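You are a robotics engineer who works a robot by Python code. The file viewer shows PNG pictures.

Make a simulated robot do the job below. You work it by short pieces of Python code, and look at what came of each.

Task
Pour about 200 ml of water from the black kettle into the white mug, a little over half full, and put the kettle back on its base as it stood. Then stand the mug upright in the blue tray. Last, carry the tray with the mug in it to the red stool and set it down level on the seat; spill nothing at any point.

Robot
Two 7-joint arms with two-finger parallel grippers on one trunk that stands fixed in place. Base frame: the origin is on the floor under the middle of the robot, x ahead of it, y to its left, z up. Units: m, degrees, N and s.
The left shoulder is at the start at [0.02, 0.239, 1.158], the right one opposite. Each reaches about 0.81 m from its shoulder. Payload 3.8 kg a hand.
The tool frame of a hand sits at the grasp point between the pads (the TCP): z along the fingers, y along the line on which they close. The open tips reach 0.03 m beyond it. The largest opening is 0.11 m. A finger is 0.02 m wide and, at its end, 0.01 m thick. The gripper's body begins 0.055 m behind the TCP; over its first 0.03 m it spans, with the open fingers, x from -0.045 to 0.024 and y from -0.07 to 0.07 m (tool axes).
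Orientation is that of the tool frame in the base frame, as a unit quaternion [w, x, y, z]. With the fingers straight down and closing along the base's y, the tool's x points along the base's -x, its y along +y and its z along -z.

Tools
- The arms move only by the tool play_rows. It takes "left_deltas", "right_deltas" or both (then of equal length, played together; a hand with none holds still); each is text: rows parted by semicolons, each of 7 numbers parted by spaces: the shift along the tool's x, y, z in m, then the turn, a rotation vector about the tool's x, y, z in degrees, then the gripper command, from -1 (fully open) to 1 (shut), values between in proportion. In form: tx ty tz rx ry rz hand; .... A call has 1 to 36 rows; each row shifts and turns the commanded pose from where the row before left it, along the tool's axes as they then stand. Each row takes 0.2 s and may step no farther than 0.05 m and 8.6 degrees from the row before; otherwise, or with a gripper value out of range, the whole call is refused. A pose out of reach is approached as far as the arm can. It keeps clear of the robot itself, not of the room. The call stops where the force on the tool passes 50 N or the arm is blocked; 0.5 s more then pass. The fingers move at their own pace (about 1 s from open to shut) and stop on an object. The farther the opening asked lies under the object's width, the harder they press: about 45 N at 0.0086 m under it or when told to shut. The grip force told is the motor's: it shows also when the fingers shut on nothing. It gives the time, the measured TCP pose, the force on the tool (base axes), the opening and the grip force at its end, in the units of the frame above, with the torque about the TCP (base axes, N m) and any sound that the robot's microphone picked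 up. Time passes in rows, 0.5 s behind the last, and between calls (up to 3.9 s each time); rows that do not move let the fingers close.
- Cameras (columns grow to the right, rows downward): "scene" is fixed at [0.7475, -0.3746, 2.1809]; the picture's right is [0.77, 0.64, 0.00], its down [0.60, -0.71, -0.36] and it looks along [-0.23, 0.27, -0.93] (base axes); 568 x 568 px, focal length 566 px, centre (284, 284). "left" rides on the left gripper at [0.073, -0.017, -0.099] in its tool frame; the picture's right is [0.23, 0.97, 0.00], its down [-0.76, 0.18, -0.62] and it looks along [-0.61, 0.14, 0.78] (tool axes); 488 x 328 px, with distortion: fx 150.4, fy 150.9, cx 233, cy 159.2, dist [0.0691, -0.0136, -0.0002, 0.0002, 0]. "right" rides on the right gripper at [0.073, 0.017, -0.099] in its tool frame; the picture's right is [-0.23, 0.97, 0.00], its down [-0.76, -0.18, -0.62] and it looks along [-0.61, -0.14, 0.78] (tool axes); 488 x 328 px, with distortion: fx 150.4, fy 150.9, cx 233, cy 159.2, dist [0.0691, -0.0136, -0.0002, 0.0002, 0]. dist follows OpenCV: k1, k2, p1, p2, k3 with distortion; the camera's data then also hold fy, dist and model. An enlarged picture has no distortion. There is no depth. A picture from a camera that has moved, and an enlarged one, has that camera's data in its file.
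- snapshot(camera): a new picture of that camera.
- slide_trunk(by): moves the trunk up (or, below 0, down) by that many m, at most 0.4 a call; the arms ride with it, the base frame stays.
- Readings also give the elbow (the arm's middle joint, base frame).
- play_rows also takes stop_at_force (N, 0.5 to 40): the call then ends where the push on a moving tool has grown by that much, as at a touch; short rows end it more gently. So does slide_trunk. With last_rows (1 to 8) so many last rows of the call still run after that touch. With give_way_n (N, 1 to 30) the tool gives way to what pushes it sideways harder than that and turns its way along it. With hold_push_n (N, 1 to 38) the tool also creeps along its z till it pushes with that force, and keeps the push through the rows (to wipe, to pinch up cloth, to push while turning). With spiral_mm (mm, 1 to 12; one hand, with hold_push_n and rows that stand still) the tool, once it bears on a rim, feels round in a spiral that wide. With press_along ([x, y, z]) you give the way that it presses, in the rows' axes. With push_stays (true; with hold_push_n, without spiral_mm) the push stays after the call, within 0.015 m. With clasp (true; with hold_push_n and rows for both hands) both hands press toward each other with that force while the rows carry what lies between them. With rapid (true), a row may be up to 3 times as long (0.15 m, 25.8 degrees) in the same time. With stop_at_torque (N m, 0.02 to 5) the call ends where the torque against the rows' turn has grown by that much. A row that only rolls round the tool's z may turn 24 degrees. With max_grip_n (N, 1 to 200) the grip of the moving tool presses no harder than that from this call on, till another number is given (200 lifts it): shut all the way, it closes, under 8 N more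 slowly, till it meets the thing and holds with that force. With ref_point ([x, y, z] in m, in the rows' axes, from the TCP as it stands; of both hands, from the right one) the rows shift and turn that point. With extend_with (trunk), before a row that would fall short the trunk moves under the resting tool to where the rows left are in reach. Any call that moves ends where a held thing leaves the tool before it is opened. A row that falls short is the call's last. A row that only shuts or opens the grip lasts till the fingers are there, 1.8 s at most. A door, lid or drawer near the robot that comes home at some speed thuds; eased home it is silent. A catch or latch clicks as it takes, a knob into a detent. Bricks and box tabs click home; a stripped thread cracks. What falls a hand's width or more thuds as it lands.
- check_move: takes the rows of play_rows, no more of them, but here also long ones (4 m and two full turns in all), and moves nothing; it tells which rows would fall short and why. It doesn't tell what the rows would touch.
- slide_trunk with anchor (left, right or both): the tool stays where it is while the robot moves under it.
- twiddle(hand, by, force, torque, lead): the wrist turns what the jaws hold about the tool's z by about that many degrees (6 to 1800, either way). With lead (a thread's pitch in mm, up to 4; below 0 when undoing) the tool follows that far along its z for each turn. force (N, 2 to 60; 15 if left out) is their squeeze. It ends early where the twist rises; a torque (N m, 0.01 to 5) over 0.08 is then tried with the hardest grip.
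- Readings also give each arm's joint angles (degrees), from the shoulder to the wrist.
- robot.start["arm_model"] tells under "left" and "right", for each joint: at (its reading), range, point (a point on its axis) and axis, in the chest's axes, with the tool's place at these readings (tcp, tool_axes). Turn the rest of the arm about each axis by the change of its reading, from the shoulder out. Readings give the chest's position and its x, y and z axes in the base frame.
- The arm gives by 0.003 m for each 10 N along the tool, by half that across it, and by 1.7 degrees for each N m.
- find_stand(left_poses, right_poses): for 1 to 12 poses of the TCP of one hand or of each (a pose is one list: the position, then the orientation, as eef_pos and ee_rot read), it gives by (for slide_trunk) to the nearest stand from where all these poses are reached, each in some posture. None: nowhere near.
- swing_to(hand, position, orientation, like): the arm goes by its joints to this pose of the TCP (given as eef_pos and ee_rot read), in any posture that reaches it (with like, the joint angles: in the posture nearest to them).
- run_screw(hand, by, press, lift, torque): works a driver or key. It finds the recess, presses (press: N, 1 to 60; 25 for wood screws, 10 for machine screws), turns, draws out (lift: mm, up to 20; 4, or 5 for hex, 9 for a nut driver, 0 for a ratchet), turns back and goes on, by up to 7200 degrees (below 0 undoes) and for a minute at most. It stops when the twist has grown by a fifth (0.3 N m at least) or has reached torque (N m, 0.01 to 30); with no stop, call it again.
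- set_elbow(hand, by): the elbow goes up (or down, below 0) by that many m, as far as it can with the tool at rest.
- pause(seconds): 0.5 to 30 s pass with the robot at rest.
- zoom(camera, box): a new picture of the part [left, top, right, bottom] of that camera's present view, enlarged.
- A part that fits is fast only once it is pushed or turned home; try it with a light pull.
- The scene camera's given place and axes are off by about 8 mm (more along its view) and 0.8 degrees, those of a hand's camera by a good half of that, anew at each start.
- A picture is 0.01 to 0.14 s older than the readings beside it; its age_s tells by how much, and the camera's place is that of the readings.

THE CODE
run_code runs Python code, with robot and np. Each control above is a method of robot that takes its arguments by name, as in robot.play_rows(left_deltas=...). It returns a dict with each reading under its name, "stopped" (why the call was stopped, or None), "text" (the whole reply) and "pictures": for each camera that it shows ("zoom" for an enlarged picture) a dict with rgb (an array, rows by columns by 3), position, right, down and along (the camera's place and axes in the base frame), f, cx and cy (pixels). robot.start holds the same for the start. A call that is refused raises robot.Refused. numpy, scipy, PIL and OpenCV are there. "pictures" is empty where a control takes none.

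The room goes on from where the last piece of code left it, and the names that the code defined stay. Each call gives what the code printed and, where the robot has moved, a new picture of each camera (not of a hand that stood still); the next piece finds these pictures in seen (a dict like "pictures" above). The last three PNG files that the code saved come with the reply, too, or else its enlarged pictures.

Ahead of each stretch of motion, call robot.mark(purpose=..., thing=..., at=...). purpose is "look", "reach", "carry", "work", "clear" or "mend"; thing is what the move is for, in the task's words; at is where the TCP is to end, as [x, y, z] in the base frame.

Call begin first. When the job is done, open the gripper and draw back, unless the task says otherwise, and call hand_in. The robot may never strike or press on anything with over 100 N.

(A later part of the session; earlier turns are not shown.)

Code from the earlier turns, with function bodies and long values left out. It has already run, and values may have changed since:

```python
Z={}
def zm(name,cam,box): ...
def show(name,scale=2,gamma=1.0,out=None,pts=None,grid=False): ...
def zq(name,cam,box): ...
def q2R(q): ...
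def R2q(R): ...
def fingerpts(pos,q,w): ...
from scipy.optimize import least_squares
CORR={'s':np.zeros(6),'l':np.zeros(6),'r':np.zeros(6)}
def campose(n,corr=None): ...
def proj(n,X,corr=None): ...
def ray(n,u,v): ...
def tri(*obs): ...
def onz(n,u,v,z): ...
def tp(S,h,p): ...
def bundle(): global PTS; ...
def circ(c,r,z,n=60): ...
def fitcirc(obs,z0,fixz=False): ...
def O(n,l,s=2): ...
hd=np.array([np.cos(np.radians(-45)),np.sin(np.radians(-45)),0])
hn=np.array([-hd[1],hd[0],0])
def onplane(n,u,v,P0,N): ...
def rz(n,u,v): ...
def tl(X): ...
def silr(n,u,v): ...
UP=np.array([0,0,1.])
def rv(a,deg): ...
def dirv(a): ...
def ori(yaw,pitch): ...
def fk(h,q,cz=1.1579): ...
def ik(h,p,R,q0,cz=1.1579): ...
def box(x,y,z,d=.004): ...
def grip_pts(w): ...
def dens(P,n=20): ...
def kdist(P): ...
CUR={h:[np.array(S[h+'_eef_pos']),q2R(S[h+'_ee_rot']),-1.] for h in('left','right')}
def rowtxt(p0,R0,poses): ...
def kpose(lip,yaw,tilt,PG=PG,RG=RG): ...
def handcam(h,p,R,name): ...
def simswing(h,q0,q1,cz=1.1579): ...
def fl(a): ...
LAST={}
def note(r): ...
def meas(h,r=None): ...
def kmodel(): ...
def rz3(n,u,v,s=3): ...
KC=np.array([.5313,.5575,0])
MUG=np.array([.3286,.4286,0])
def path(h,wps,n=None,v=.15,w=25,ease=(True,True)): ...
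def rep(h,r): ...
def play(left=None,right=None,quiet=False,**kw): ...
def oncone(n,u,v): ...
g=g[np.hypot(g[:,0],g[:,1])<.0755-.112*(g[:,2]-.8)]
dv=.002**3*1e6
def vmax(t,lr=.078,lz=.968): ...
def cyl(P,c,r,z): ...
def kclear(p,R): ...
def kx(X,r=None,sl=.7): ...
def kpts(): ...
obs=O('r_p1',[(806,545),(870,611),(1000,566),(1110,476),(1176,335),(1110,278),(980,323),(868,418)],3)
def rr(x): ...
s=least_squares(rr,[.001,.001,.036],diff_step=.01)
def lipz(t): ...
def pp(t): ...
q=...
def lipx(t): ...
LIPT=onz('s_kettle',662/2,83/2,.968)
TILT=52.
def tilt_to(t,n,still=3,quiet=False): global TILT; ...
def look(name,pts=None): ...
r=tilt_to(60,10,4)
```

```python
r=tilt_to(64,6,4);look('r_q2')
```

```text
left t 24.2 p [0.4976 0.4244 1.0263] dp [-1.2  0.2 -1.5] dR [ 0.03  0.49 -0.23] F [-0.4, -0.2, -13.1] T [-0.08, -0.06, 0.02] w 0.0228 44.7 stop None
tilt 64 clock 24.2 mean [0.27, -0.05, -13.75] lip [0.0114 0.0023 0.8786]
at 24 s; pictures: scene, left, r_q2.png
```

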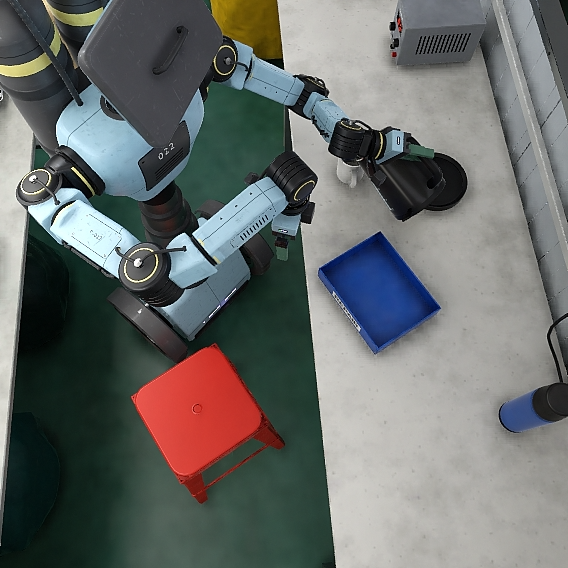

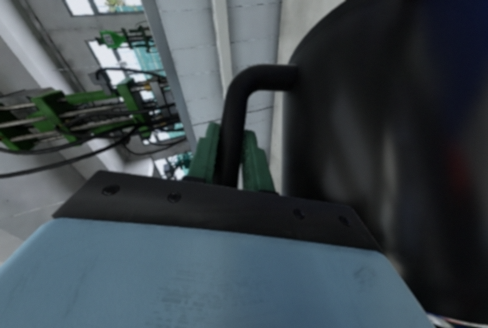

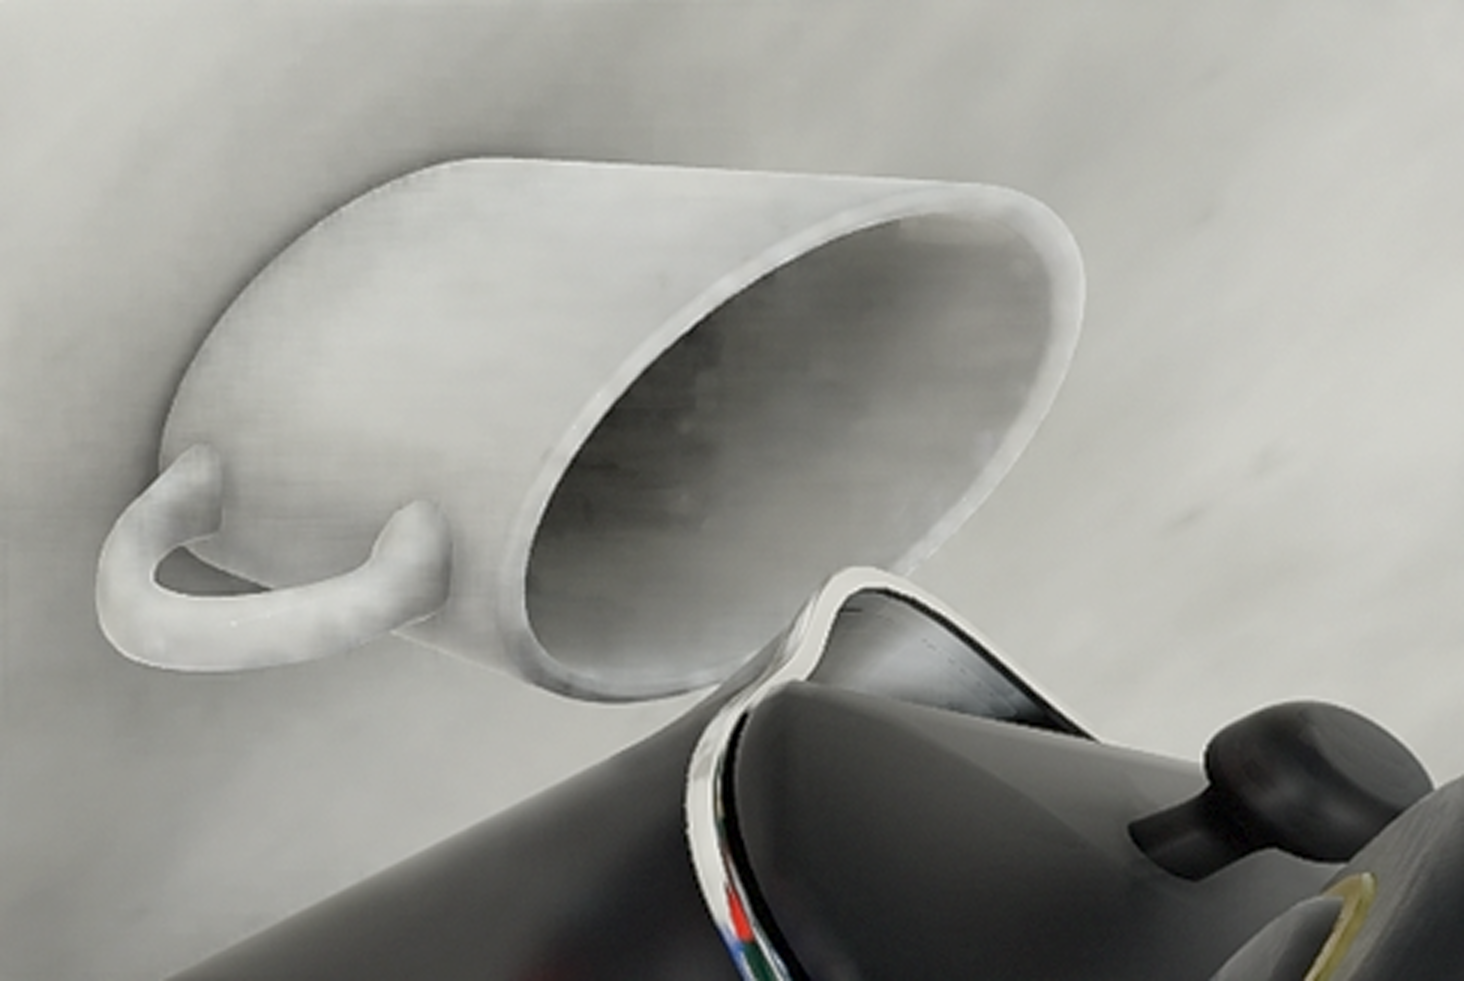

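```python
r=tilt_to(68,6,4);look('r_q3')
```

```text
left t 26.9 p [0.487  0.4248 1.0313] dp [-0.7  0.6 -0.9] dR [0.03 0.4  0.11] F [0.2, 1.1, -14.6] T [-0.11, 0.02, 0.0] w 0.0228 45.2 stop None
tilt 68 clock 26.9 mean [0.02, 0.4, -13.75] lip [0.0117 0.0018 0.8727]
at 27 s; pictures: scene, left, r_q3.png
```

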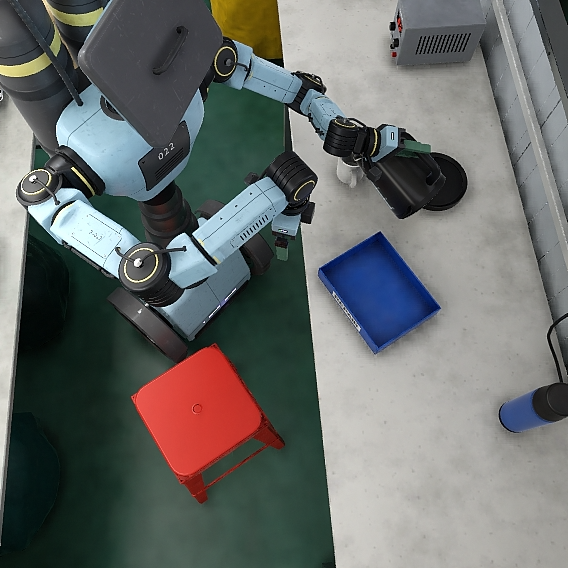

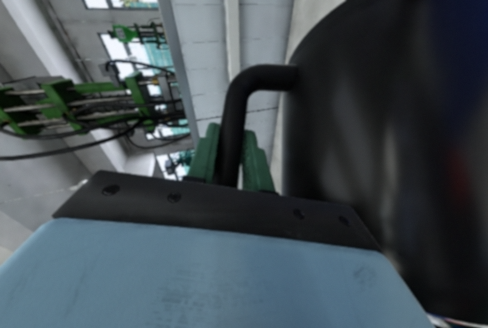

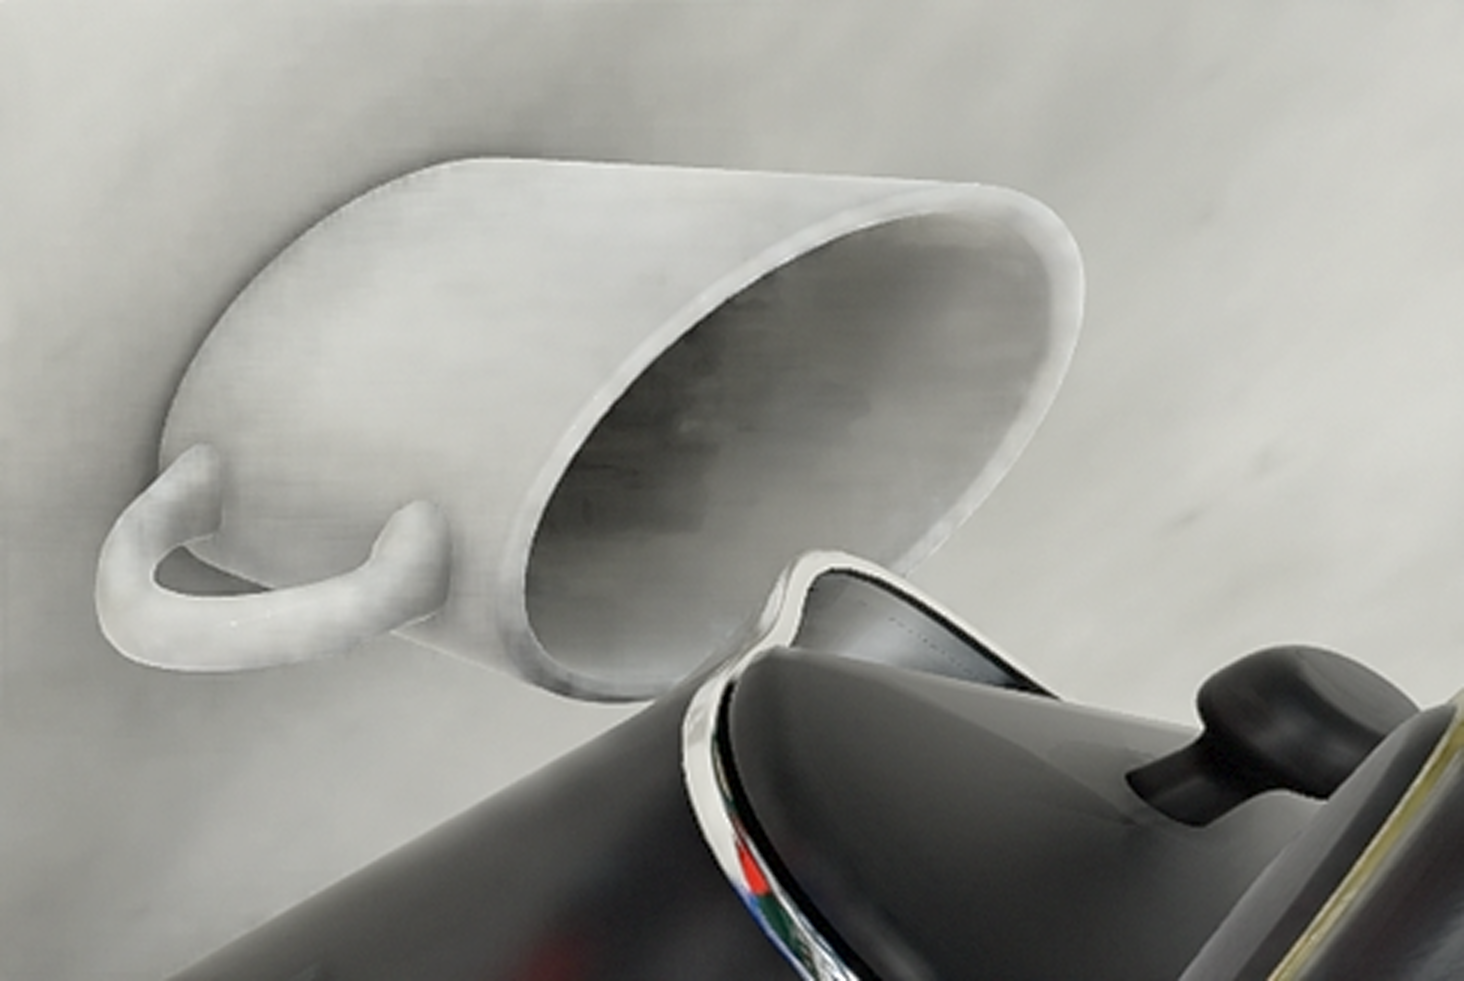

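```python
r=tilt_to(72,6,4);look('r_q4')
```

```text
left t 29.3 p [0.4762 0.4249 1.0383] dp [ 0.4  0.7 -1.5] dR [ 0.01  0.32 -0.01] F [0.0, -0.5, -13.0] T [-0.06, 0.14, 0.0] w 0.0228 45.2 stop None
tilt 72 clock 29.3 mean [-0.17, 0.29, -13.89] lip [0.0125 0.0021 0.8697]
at 29 s; pictures: scene, left, r_q4.png
```

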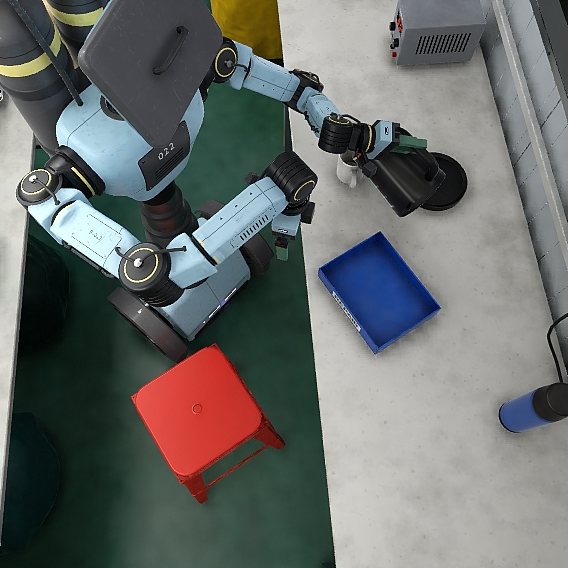

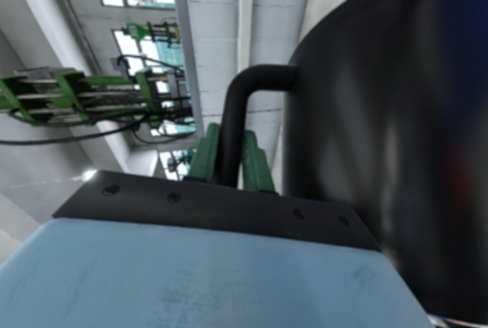

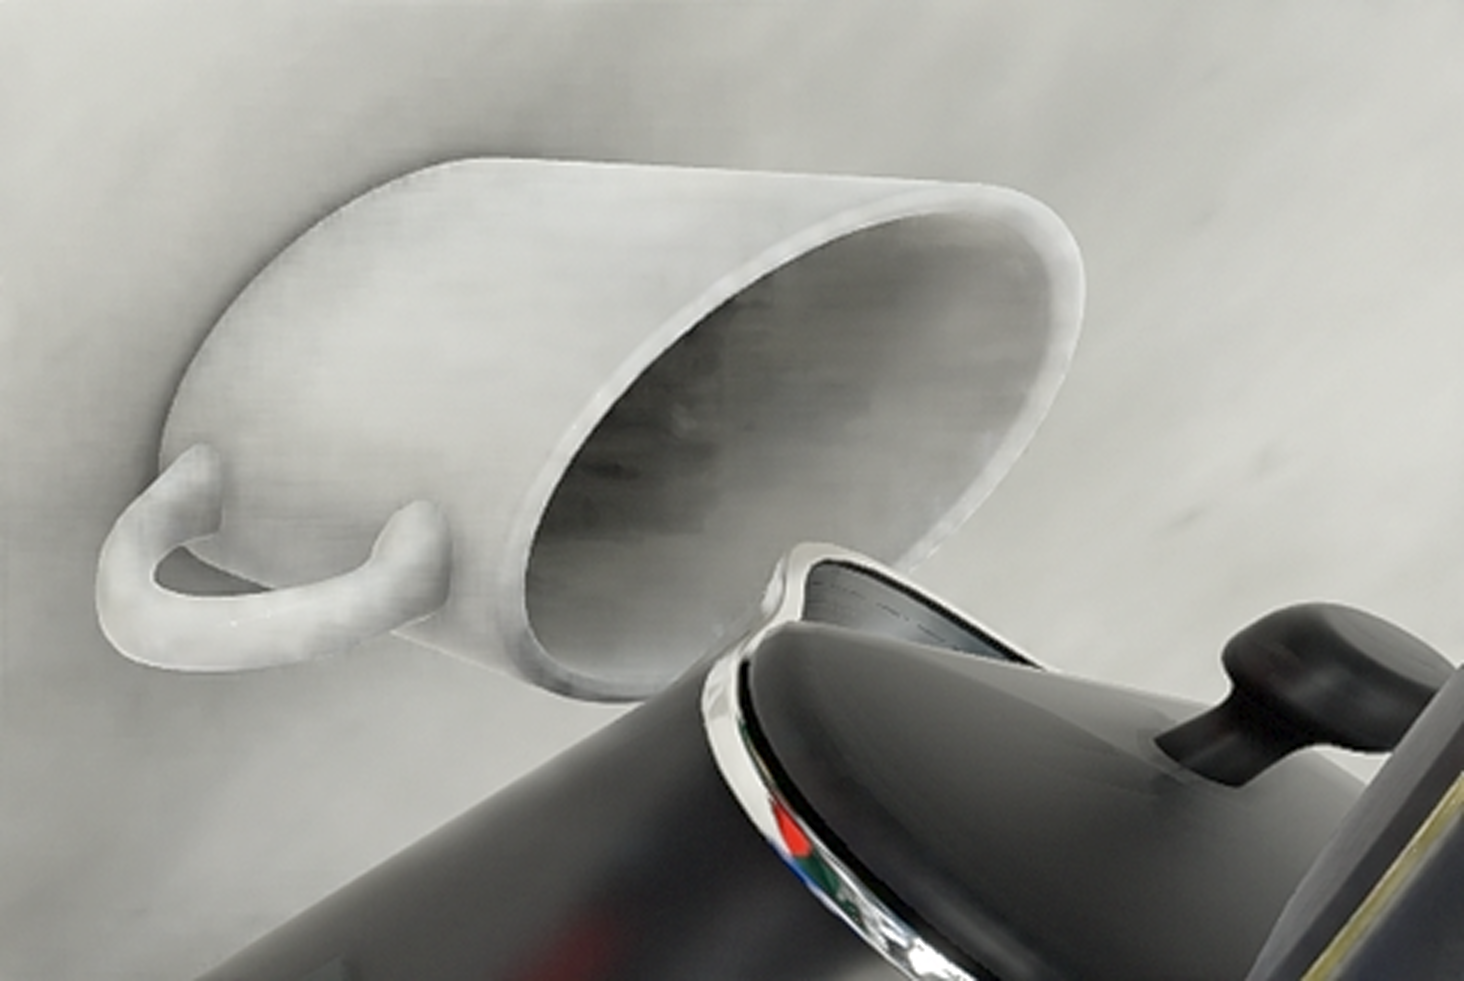

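```python
r=tilt_to(76,6,4);look('r_q5')
```

```text
left t 31.6 p [0.4637 0.4249 1.0474] dp [ 0.3  0.7 -0.8] dR [ 0.11  0.29 -0.11] F [-0.4, 0.4, -14.8] T [-0.07, 0.27, 0.02] w 0.0228 45.3 stop None
tilt 76 clock 31.6 mean [0.11, -0.14, -13.89] lip [0.0122 0.0027 0.8697]
at 32 s; pictures: scene, left, r_q5.png
```

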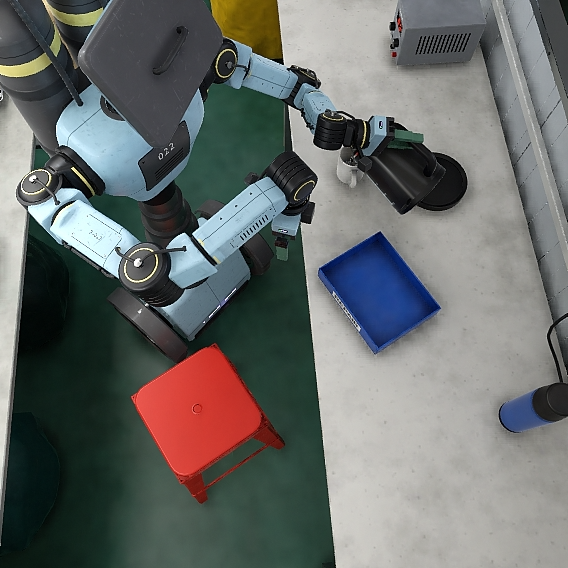

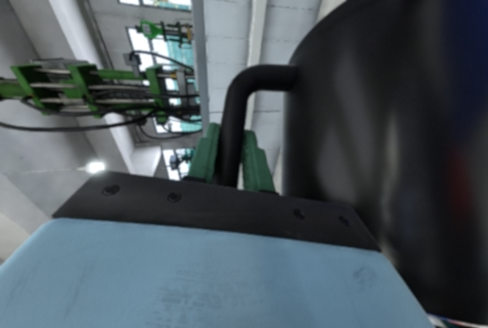

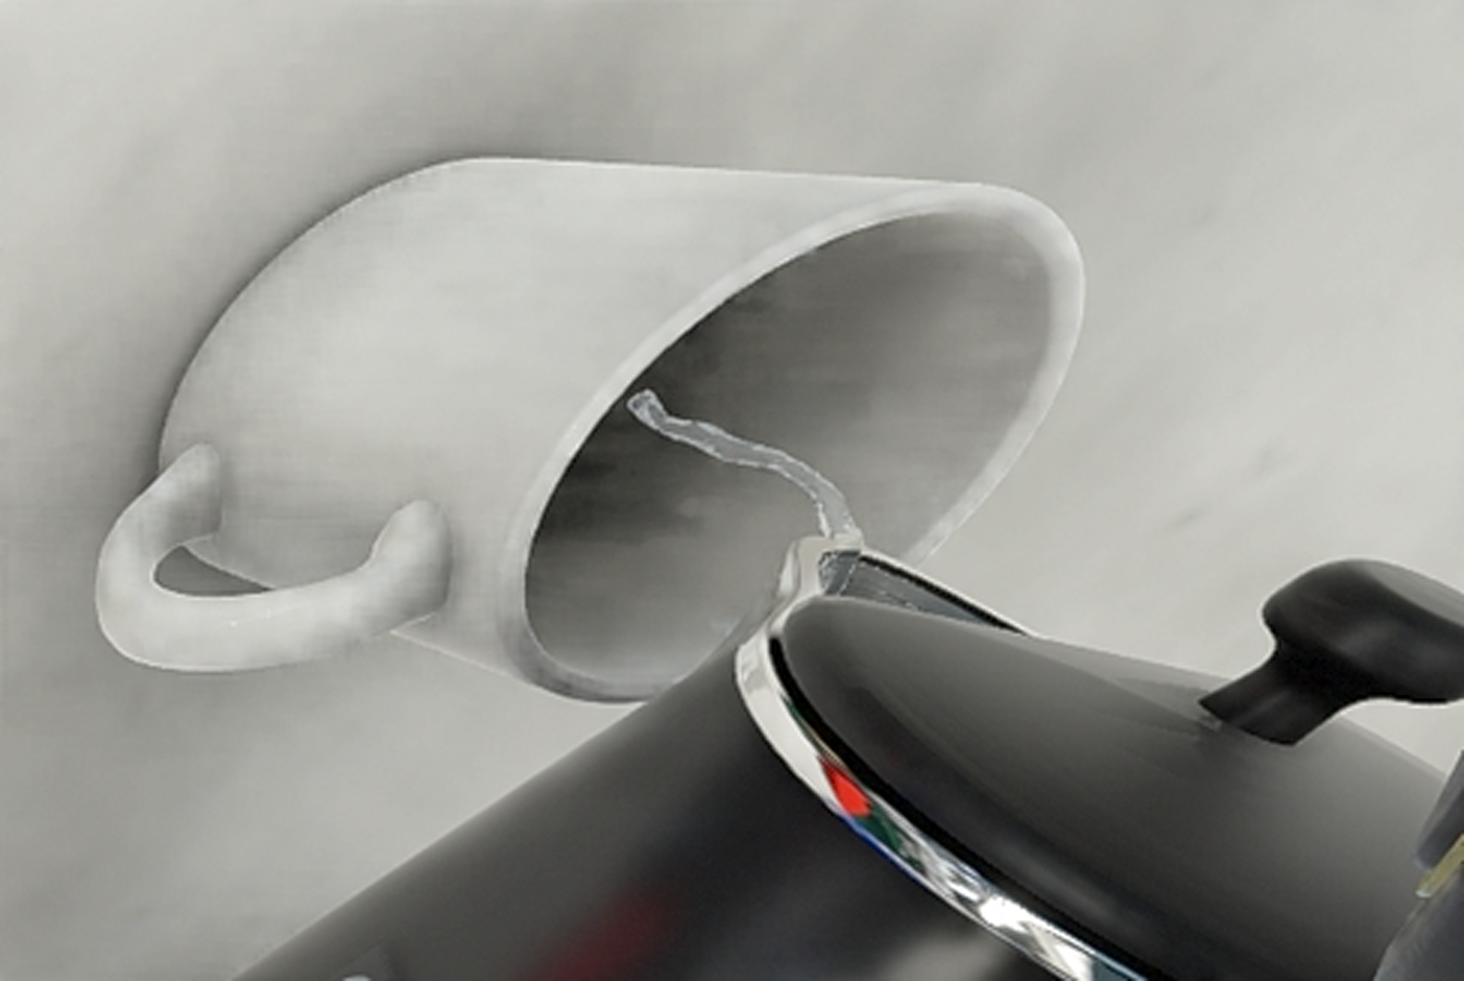

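```python
look('r_q6a')
r=tilt_to(78.5,5,8);look('r_q6')
```

```text
left t 39.0 p [0.4546 0.4247 1.0525] dp [-0.7  0.5 -0.5] dR [-0.17 -0.14 -0.09] F [0.5, 0.1, -13.1] T [-0.05, 0.36, 0.01] w 0.0228 44.8 stop None
tilt 78.5 clock 39.0 mean [0.14, 0.27, -13.46] lip [0.0124 0.0015 0.8688]
at 39 s; pictures: scene, left, r_q6a.png, r_q6.png
```

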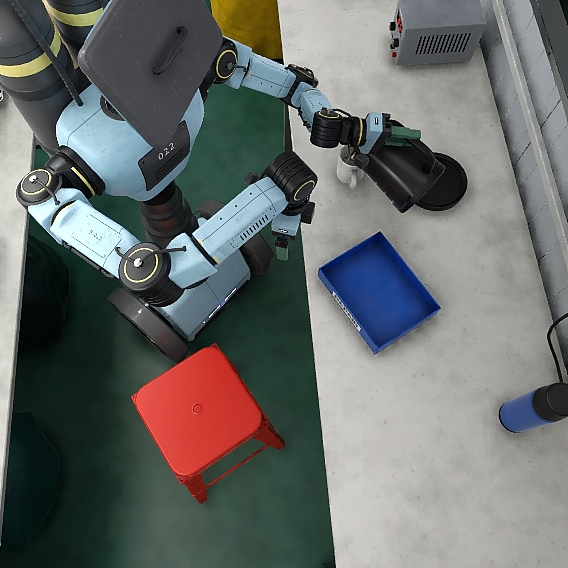

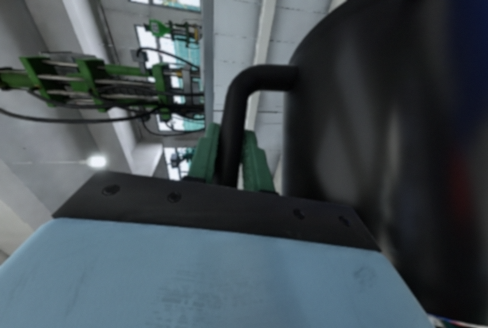

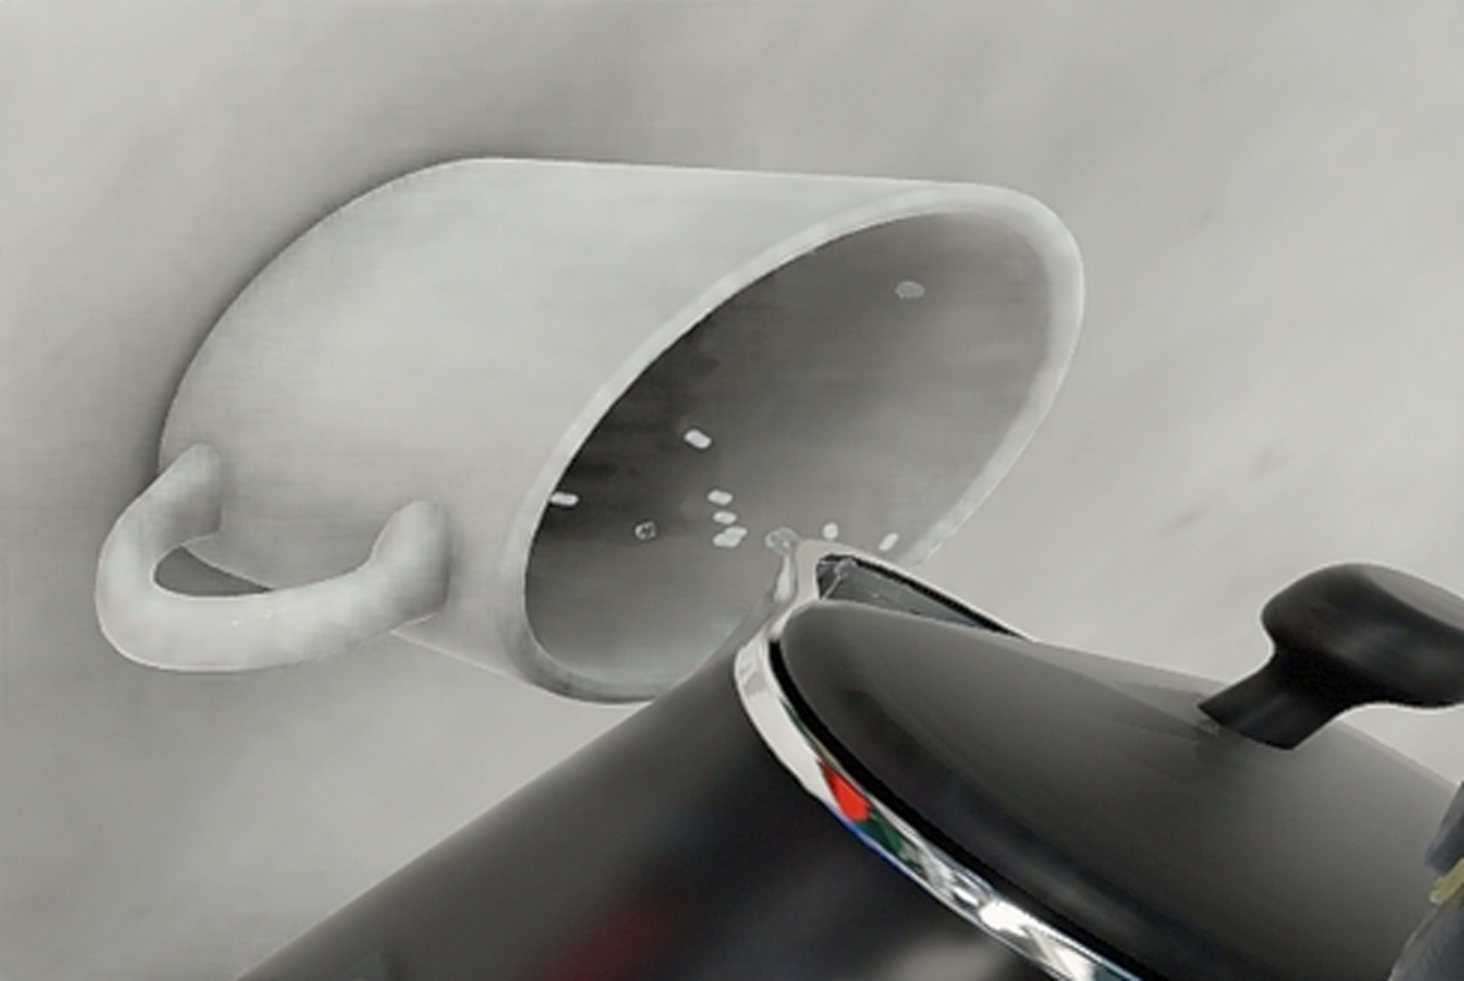

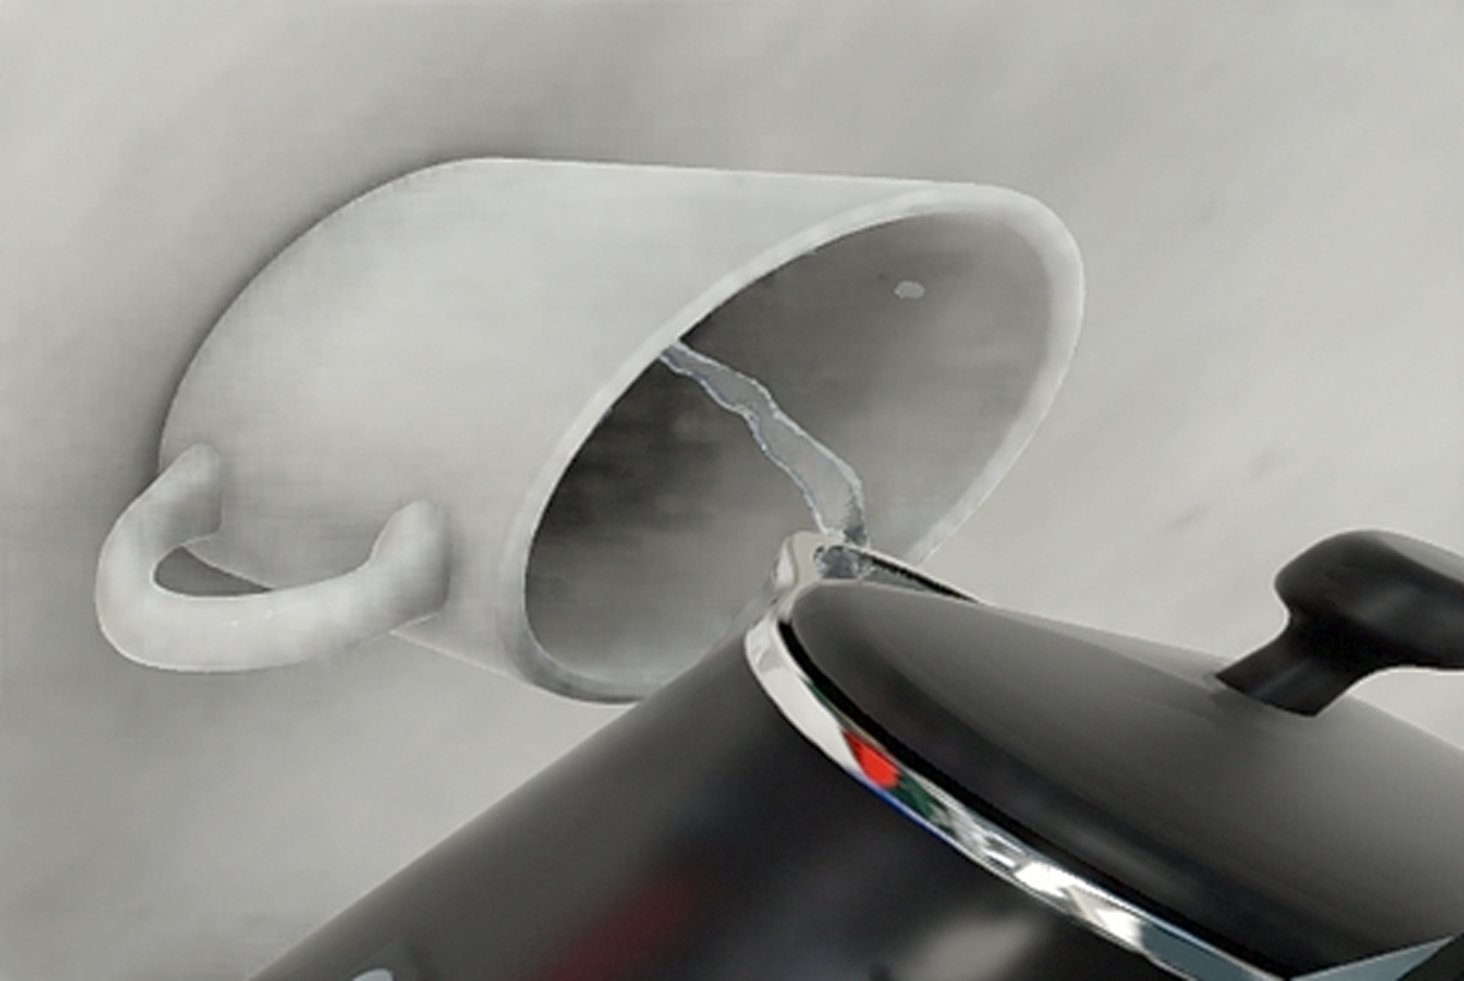

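```python
def rin(z): return .0336+(z-.768)/(.854-.768)*(.0358-.0336)
def vol(z): return np.pi*(z-.768)*(rin(z)**2+rin(z)*.0336+.0336**2)/3*1e6
zs=np.linspace(.768,.854,87);lev=lambda V:float(np.interp(V,vol(zs),zs))
RINGS=[circ(MUG,rin(lev(V)),lev(V),40)[:21] for V in(100,150,200)];print([lev(V) for V in(100,150,200)],vol(.854))
look('r_q7a',RINGS)
r=tilt_to(80.3,4,10);look('r_q7',RINGS)
```

```text
[0.7956103137539964, 0.8089993420126258, 0.8221285202067217] 325.42635702761766
left t 46.5 p [0.4479 0.4249 1.0551] dp [-1.4  0.7 -1.1] dR [-0.25 -0.01 -0.31] F [0.7, 0.1, -13.1] T [-0.06, 0.37, -0.02] w 0.0228 45.2 stop None
tilt 80.3 clock 46.5 mean [-0.23, -0.15, -12.82] lip [0.0111 0.0018 0.8681]
at 47 s; pictures: scene, left, r_q7a.png, r_q7.png
```

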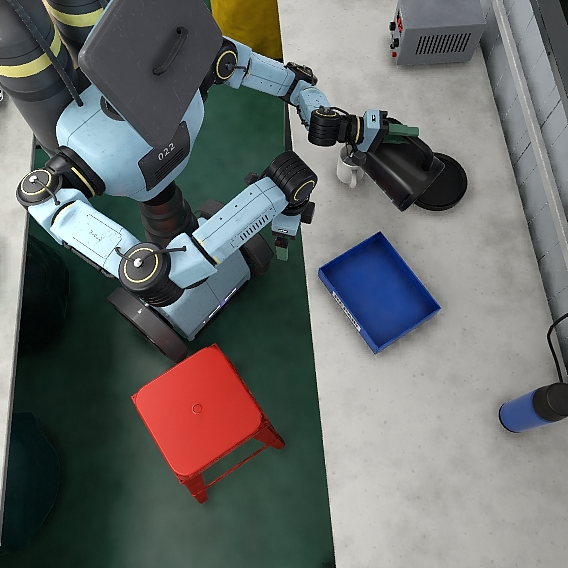

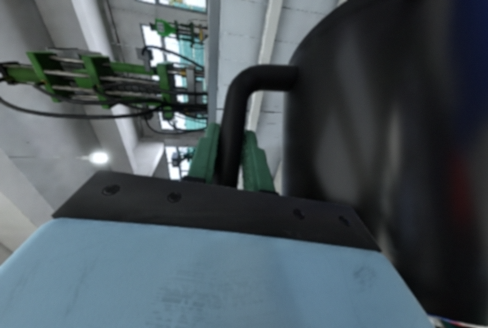

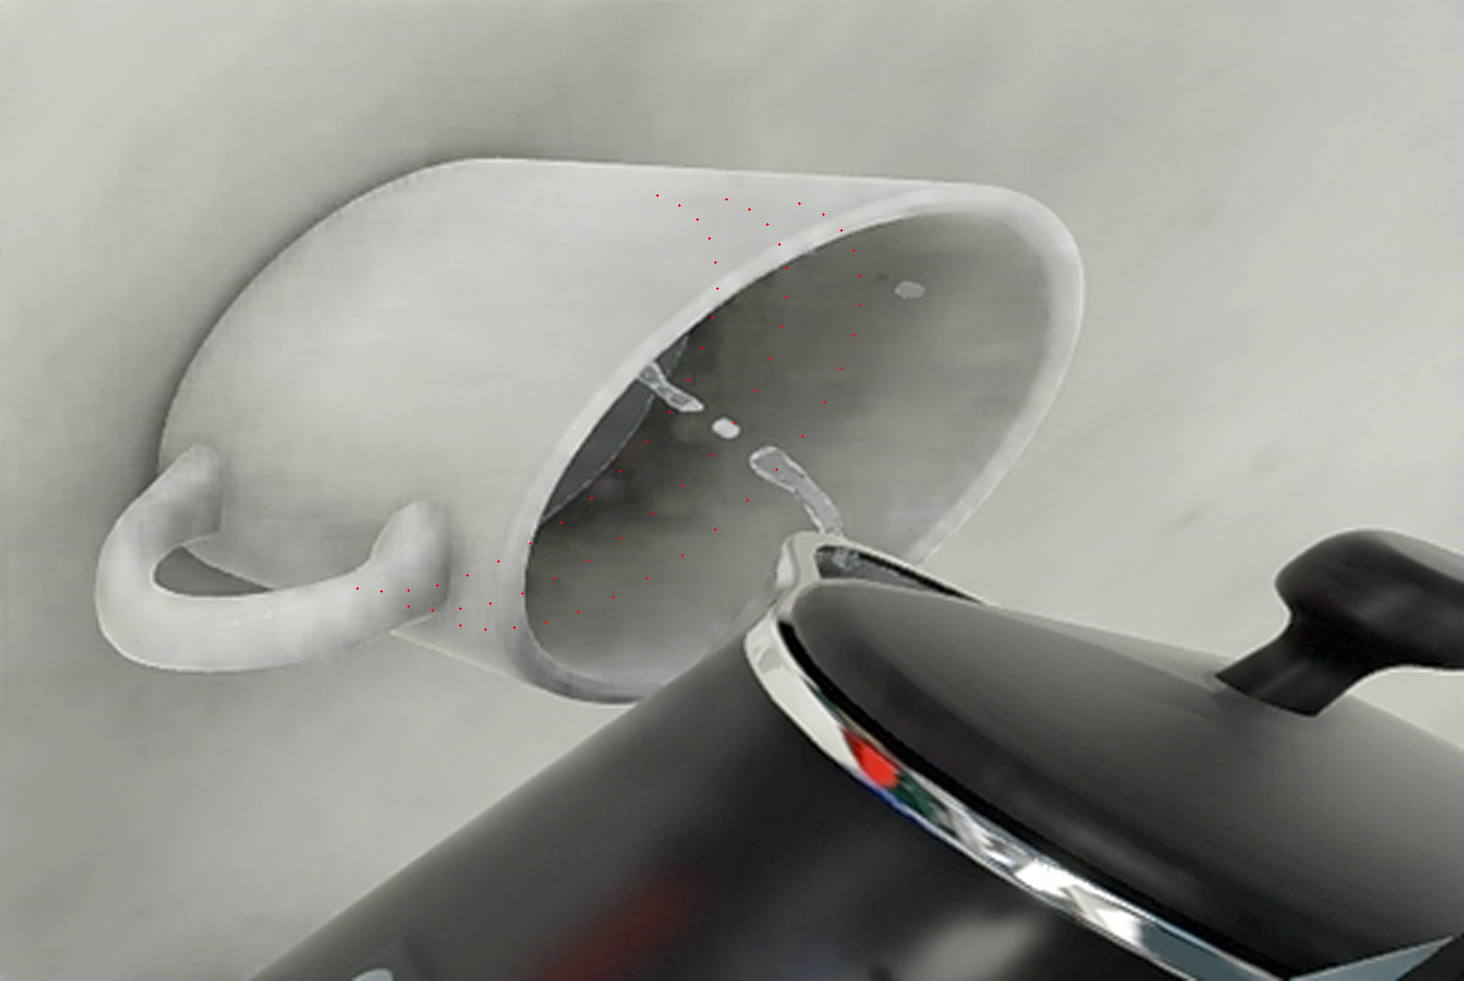

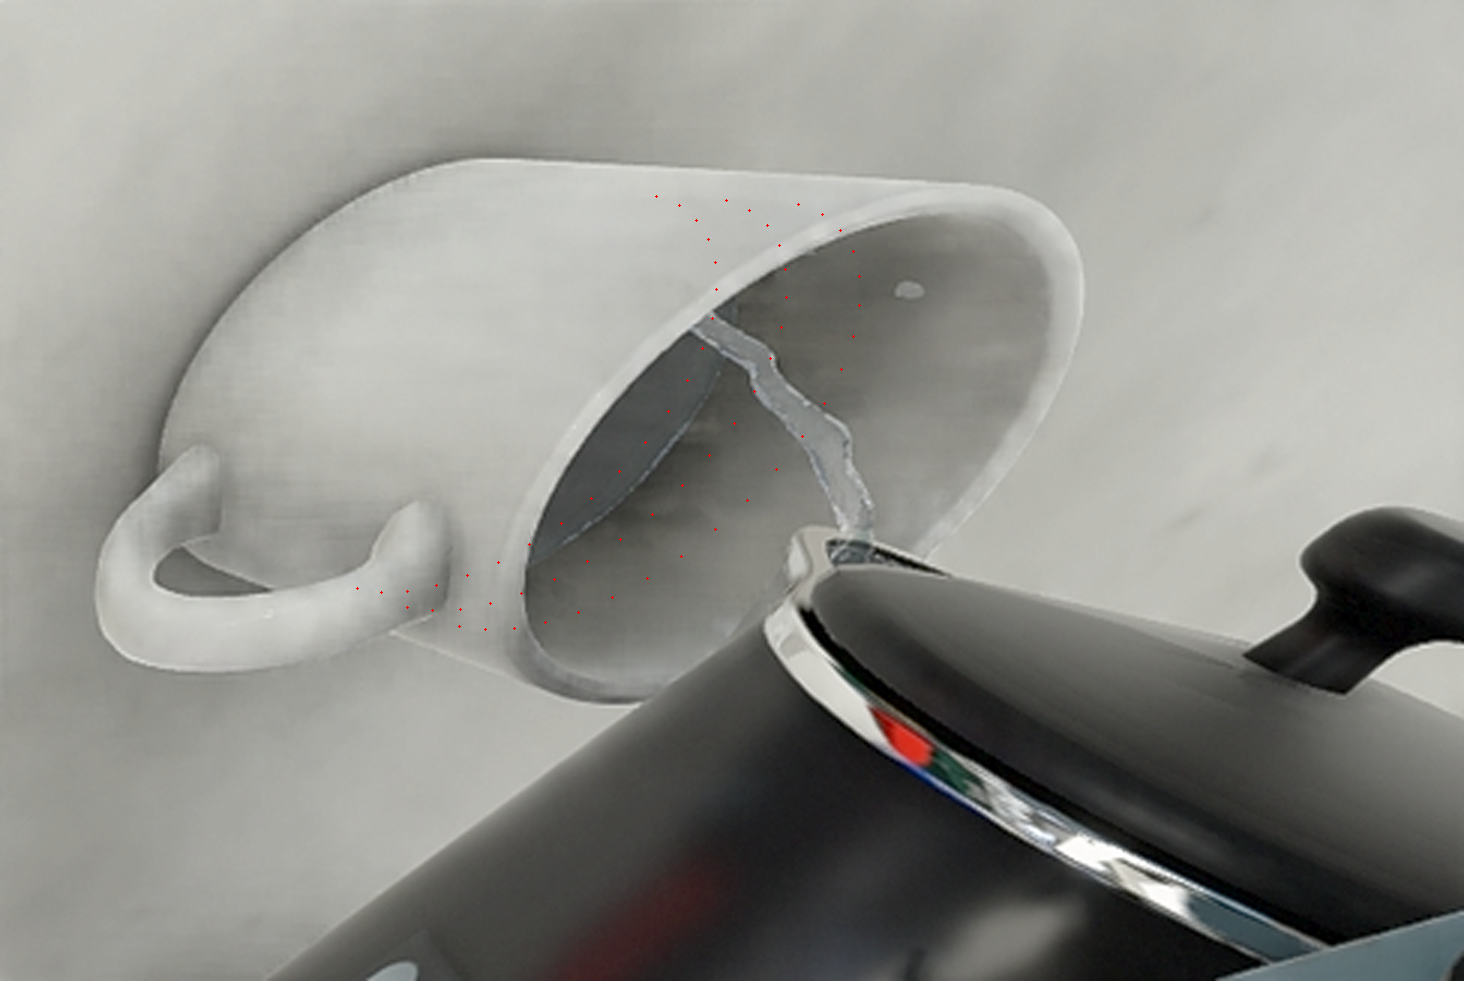

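```python
from scipy.ndimage import map_coordinates,gaussian_filter1d
def level(name):
    im=Z[name]['rgb'].astype(float);c=(im[...,2]-im[...,0])/(im.sum(2)+30);zz=np.arange(.788,.845,.0003);out=[]
    for a in range(50,95,5):
        uv=proj(name,MUG+np.outer(rin(zz),dirv(a))+np.outer(zz,UP))-.5
        out.append(map_coordinates(c,[uv[:,1],uv[:,0]],order=1))
    d=gaussian_filter1d(np.median(out,0),2,order=1);z=zz[d.argmin()];return round(z,4),round(vol(z))
look('r_q8a',RINGS);print(level('r_q7a'),level('r_q7'),level('r_q8a'))
V=level('r_q8a')[1]
t=80.3+float(np.clip((200-V)/34,1.2,1.9))
r=tilt_to(round(t,2),4,10);look('r_q8',RINGS);print(level('r_q8'))
```

```text
(np.float64(0.7943), 95) (np.float64(0.8018), 123) (np.float64(0.8066), 141)
left t 54.0 p [0.4428 0.4259 1.0598] dp [-0.6  1.7  0.7] dR [0.11 0.13 0.1 ] F [-0.1, -0.2, -12.6] T [-0.1, 0.38, 0.0] w 0.0228 45.1 stop None
tilt 82.04 clock 54.0 mean [0.1, 0.15, -12.02] lip [0.0112 0.0033 0.8699]
(np.float64(0.8135), 167)
at 54 s; pictures: scene, left, r_q8a.png, r_q8.png
```

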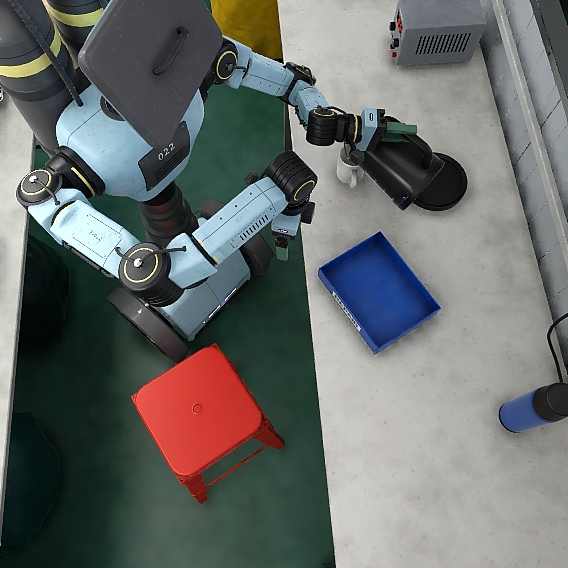

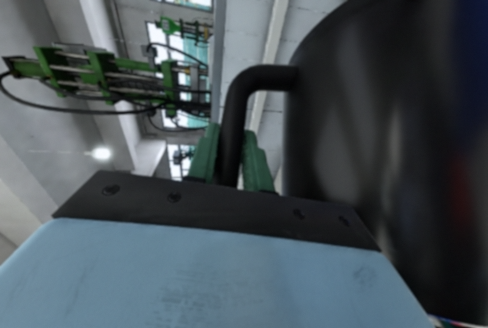

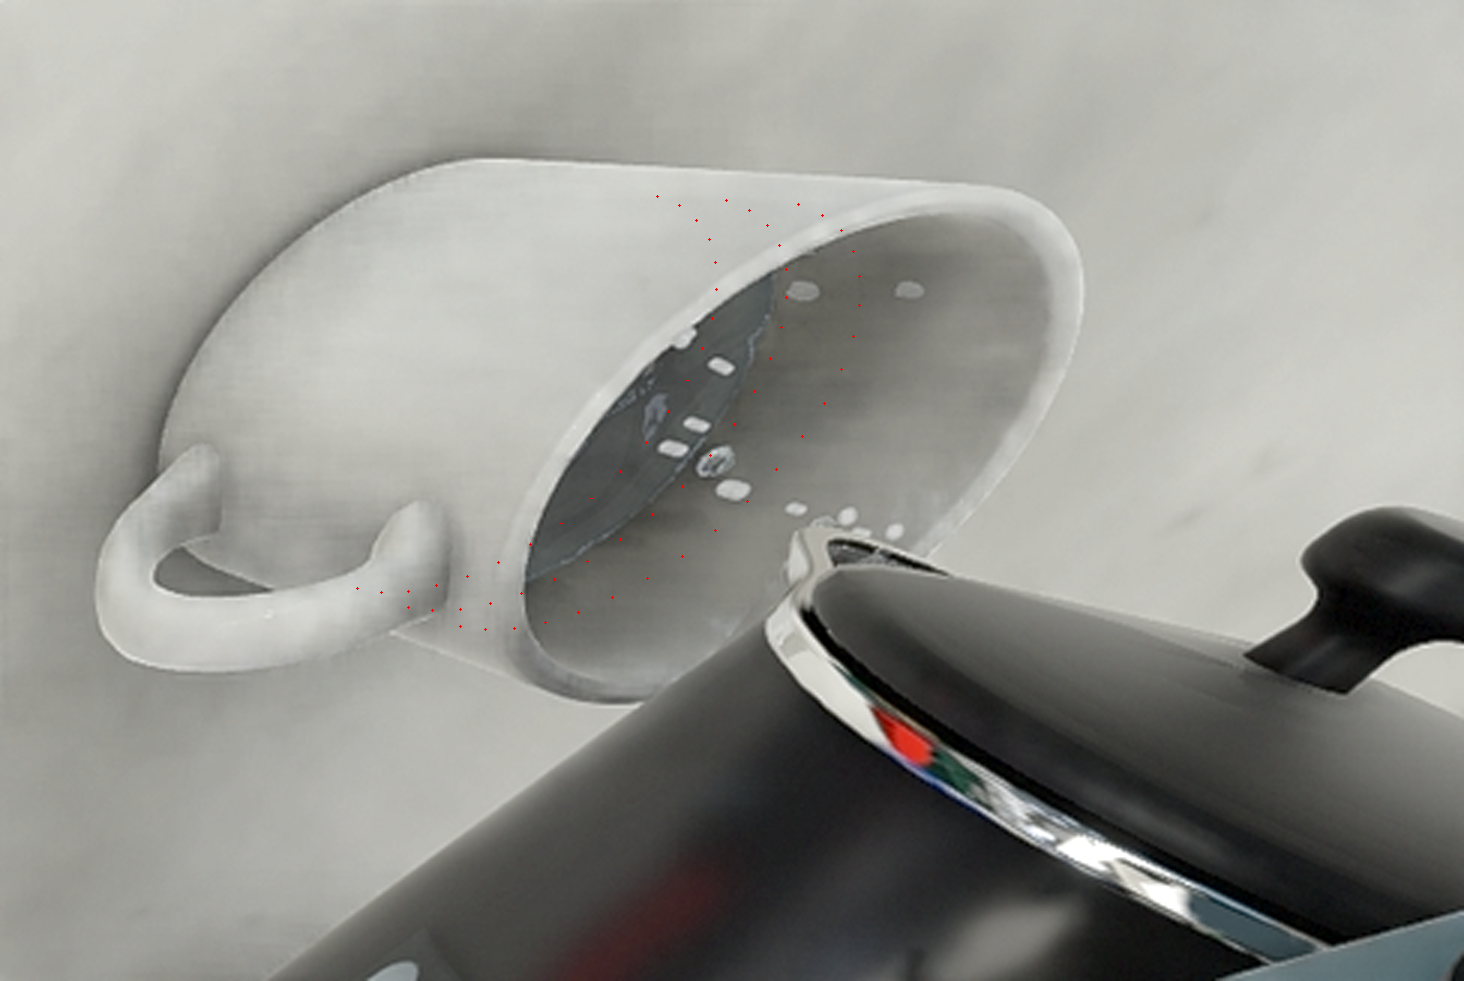

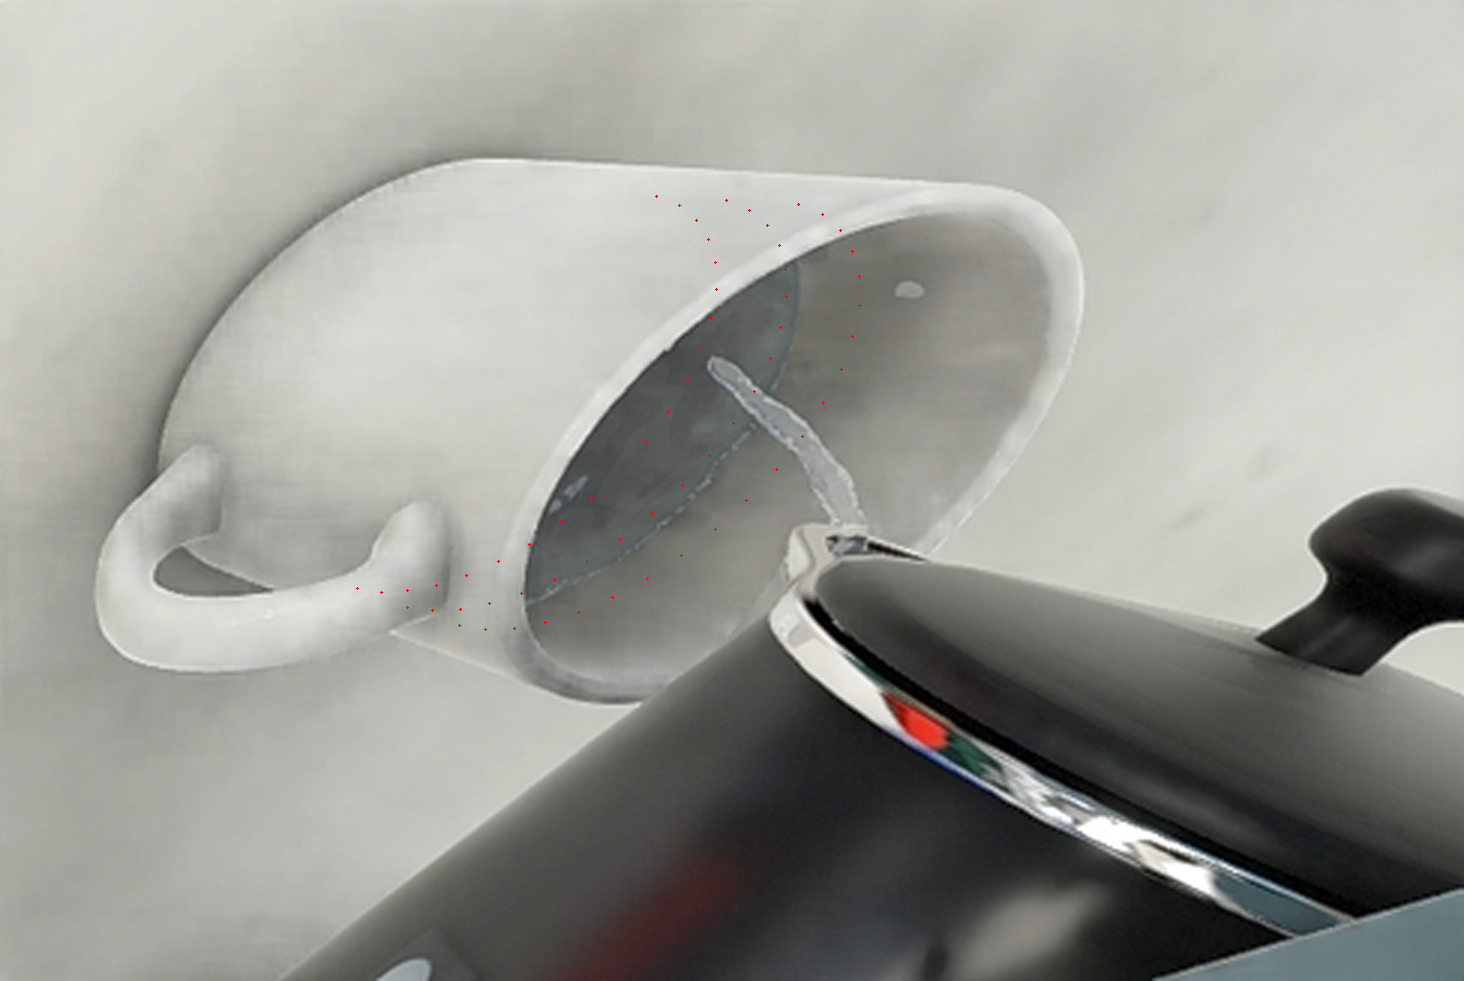

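```python
look('r_q9a',RINGS);V=level('r_q9a')[1];print(V)
if V<194:
    r=tilt_to(round(TILT+float(np.clip((202-V)/26,.3,.9)),2),2,10)
    for i in range(4):
        zq('r_q9','right',[400,30,488,115]);V=level('r_q9')[1];print(V)
        if V>=196: break
        r=note(robot.pause(seconds=1.0));print(r['left_mean force'] if 'left_mean force' in r else r['left_wrist_force'])
r=tilt_to(70,7,12);look('r_q10',RINGS);print(level('r_q10'))
```

```text
182
left t 61.1 p [0.4396 0.4246 1.0599] dp [-1.2  0.4 -0.5] dR [-0.12  0.21  0.22] F [-0.6, -0.1, -12.4] T [-0.02, 0.42, 0.0] w 0.0228 45.1 stop None
tilt 82.81 clock 61.1 mean [0.09, 0.0, -11.74] lip [0.0103 0.001  0.8688]
196
left t 65.1 p [0.4818 0.4233 1.0362] dp [-0.1 -0.9  0.1] dR [-0.13  0.12  0.13] F [0.5, -0.4, -11.5] T [-0.06, 0.08, -0.01] w 0.0228 45.1 stop None
tilt 70 clock 65.1 mean [-0.03, -0.06, -11.7] lip [ 0.0129 -0.0002  0.8719]
(np.float64(0.8213), 197)
at 65 s; pictures: scene, left, r_q9a.png, r_q10.png
```

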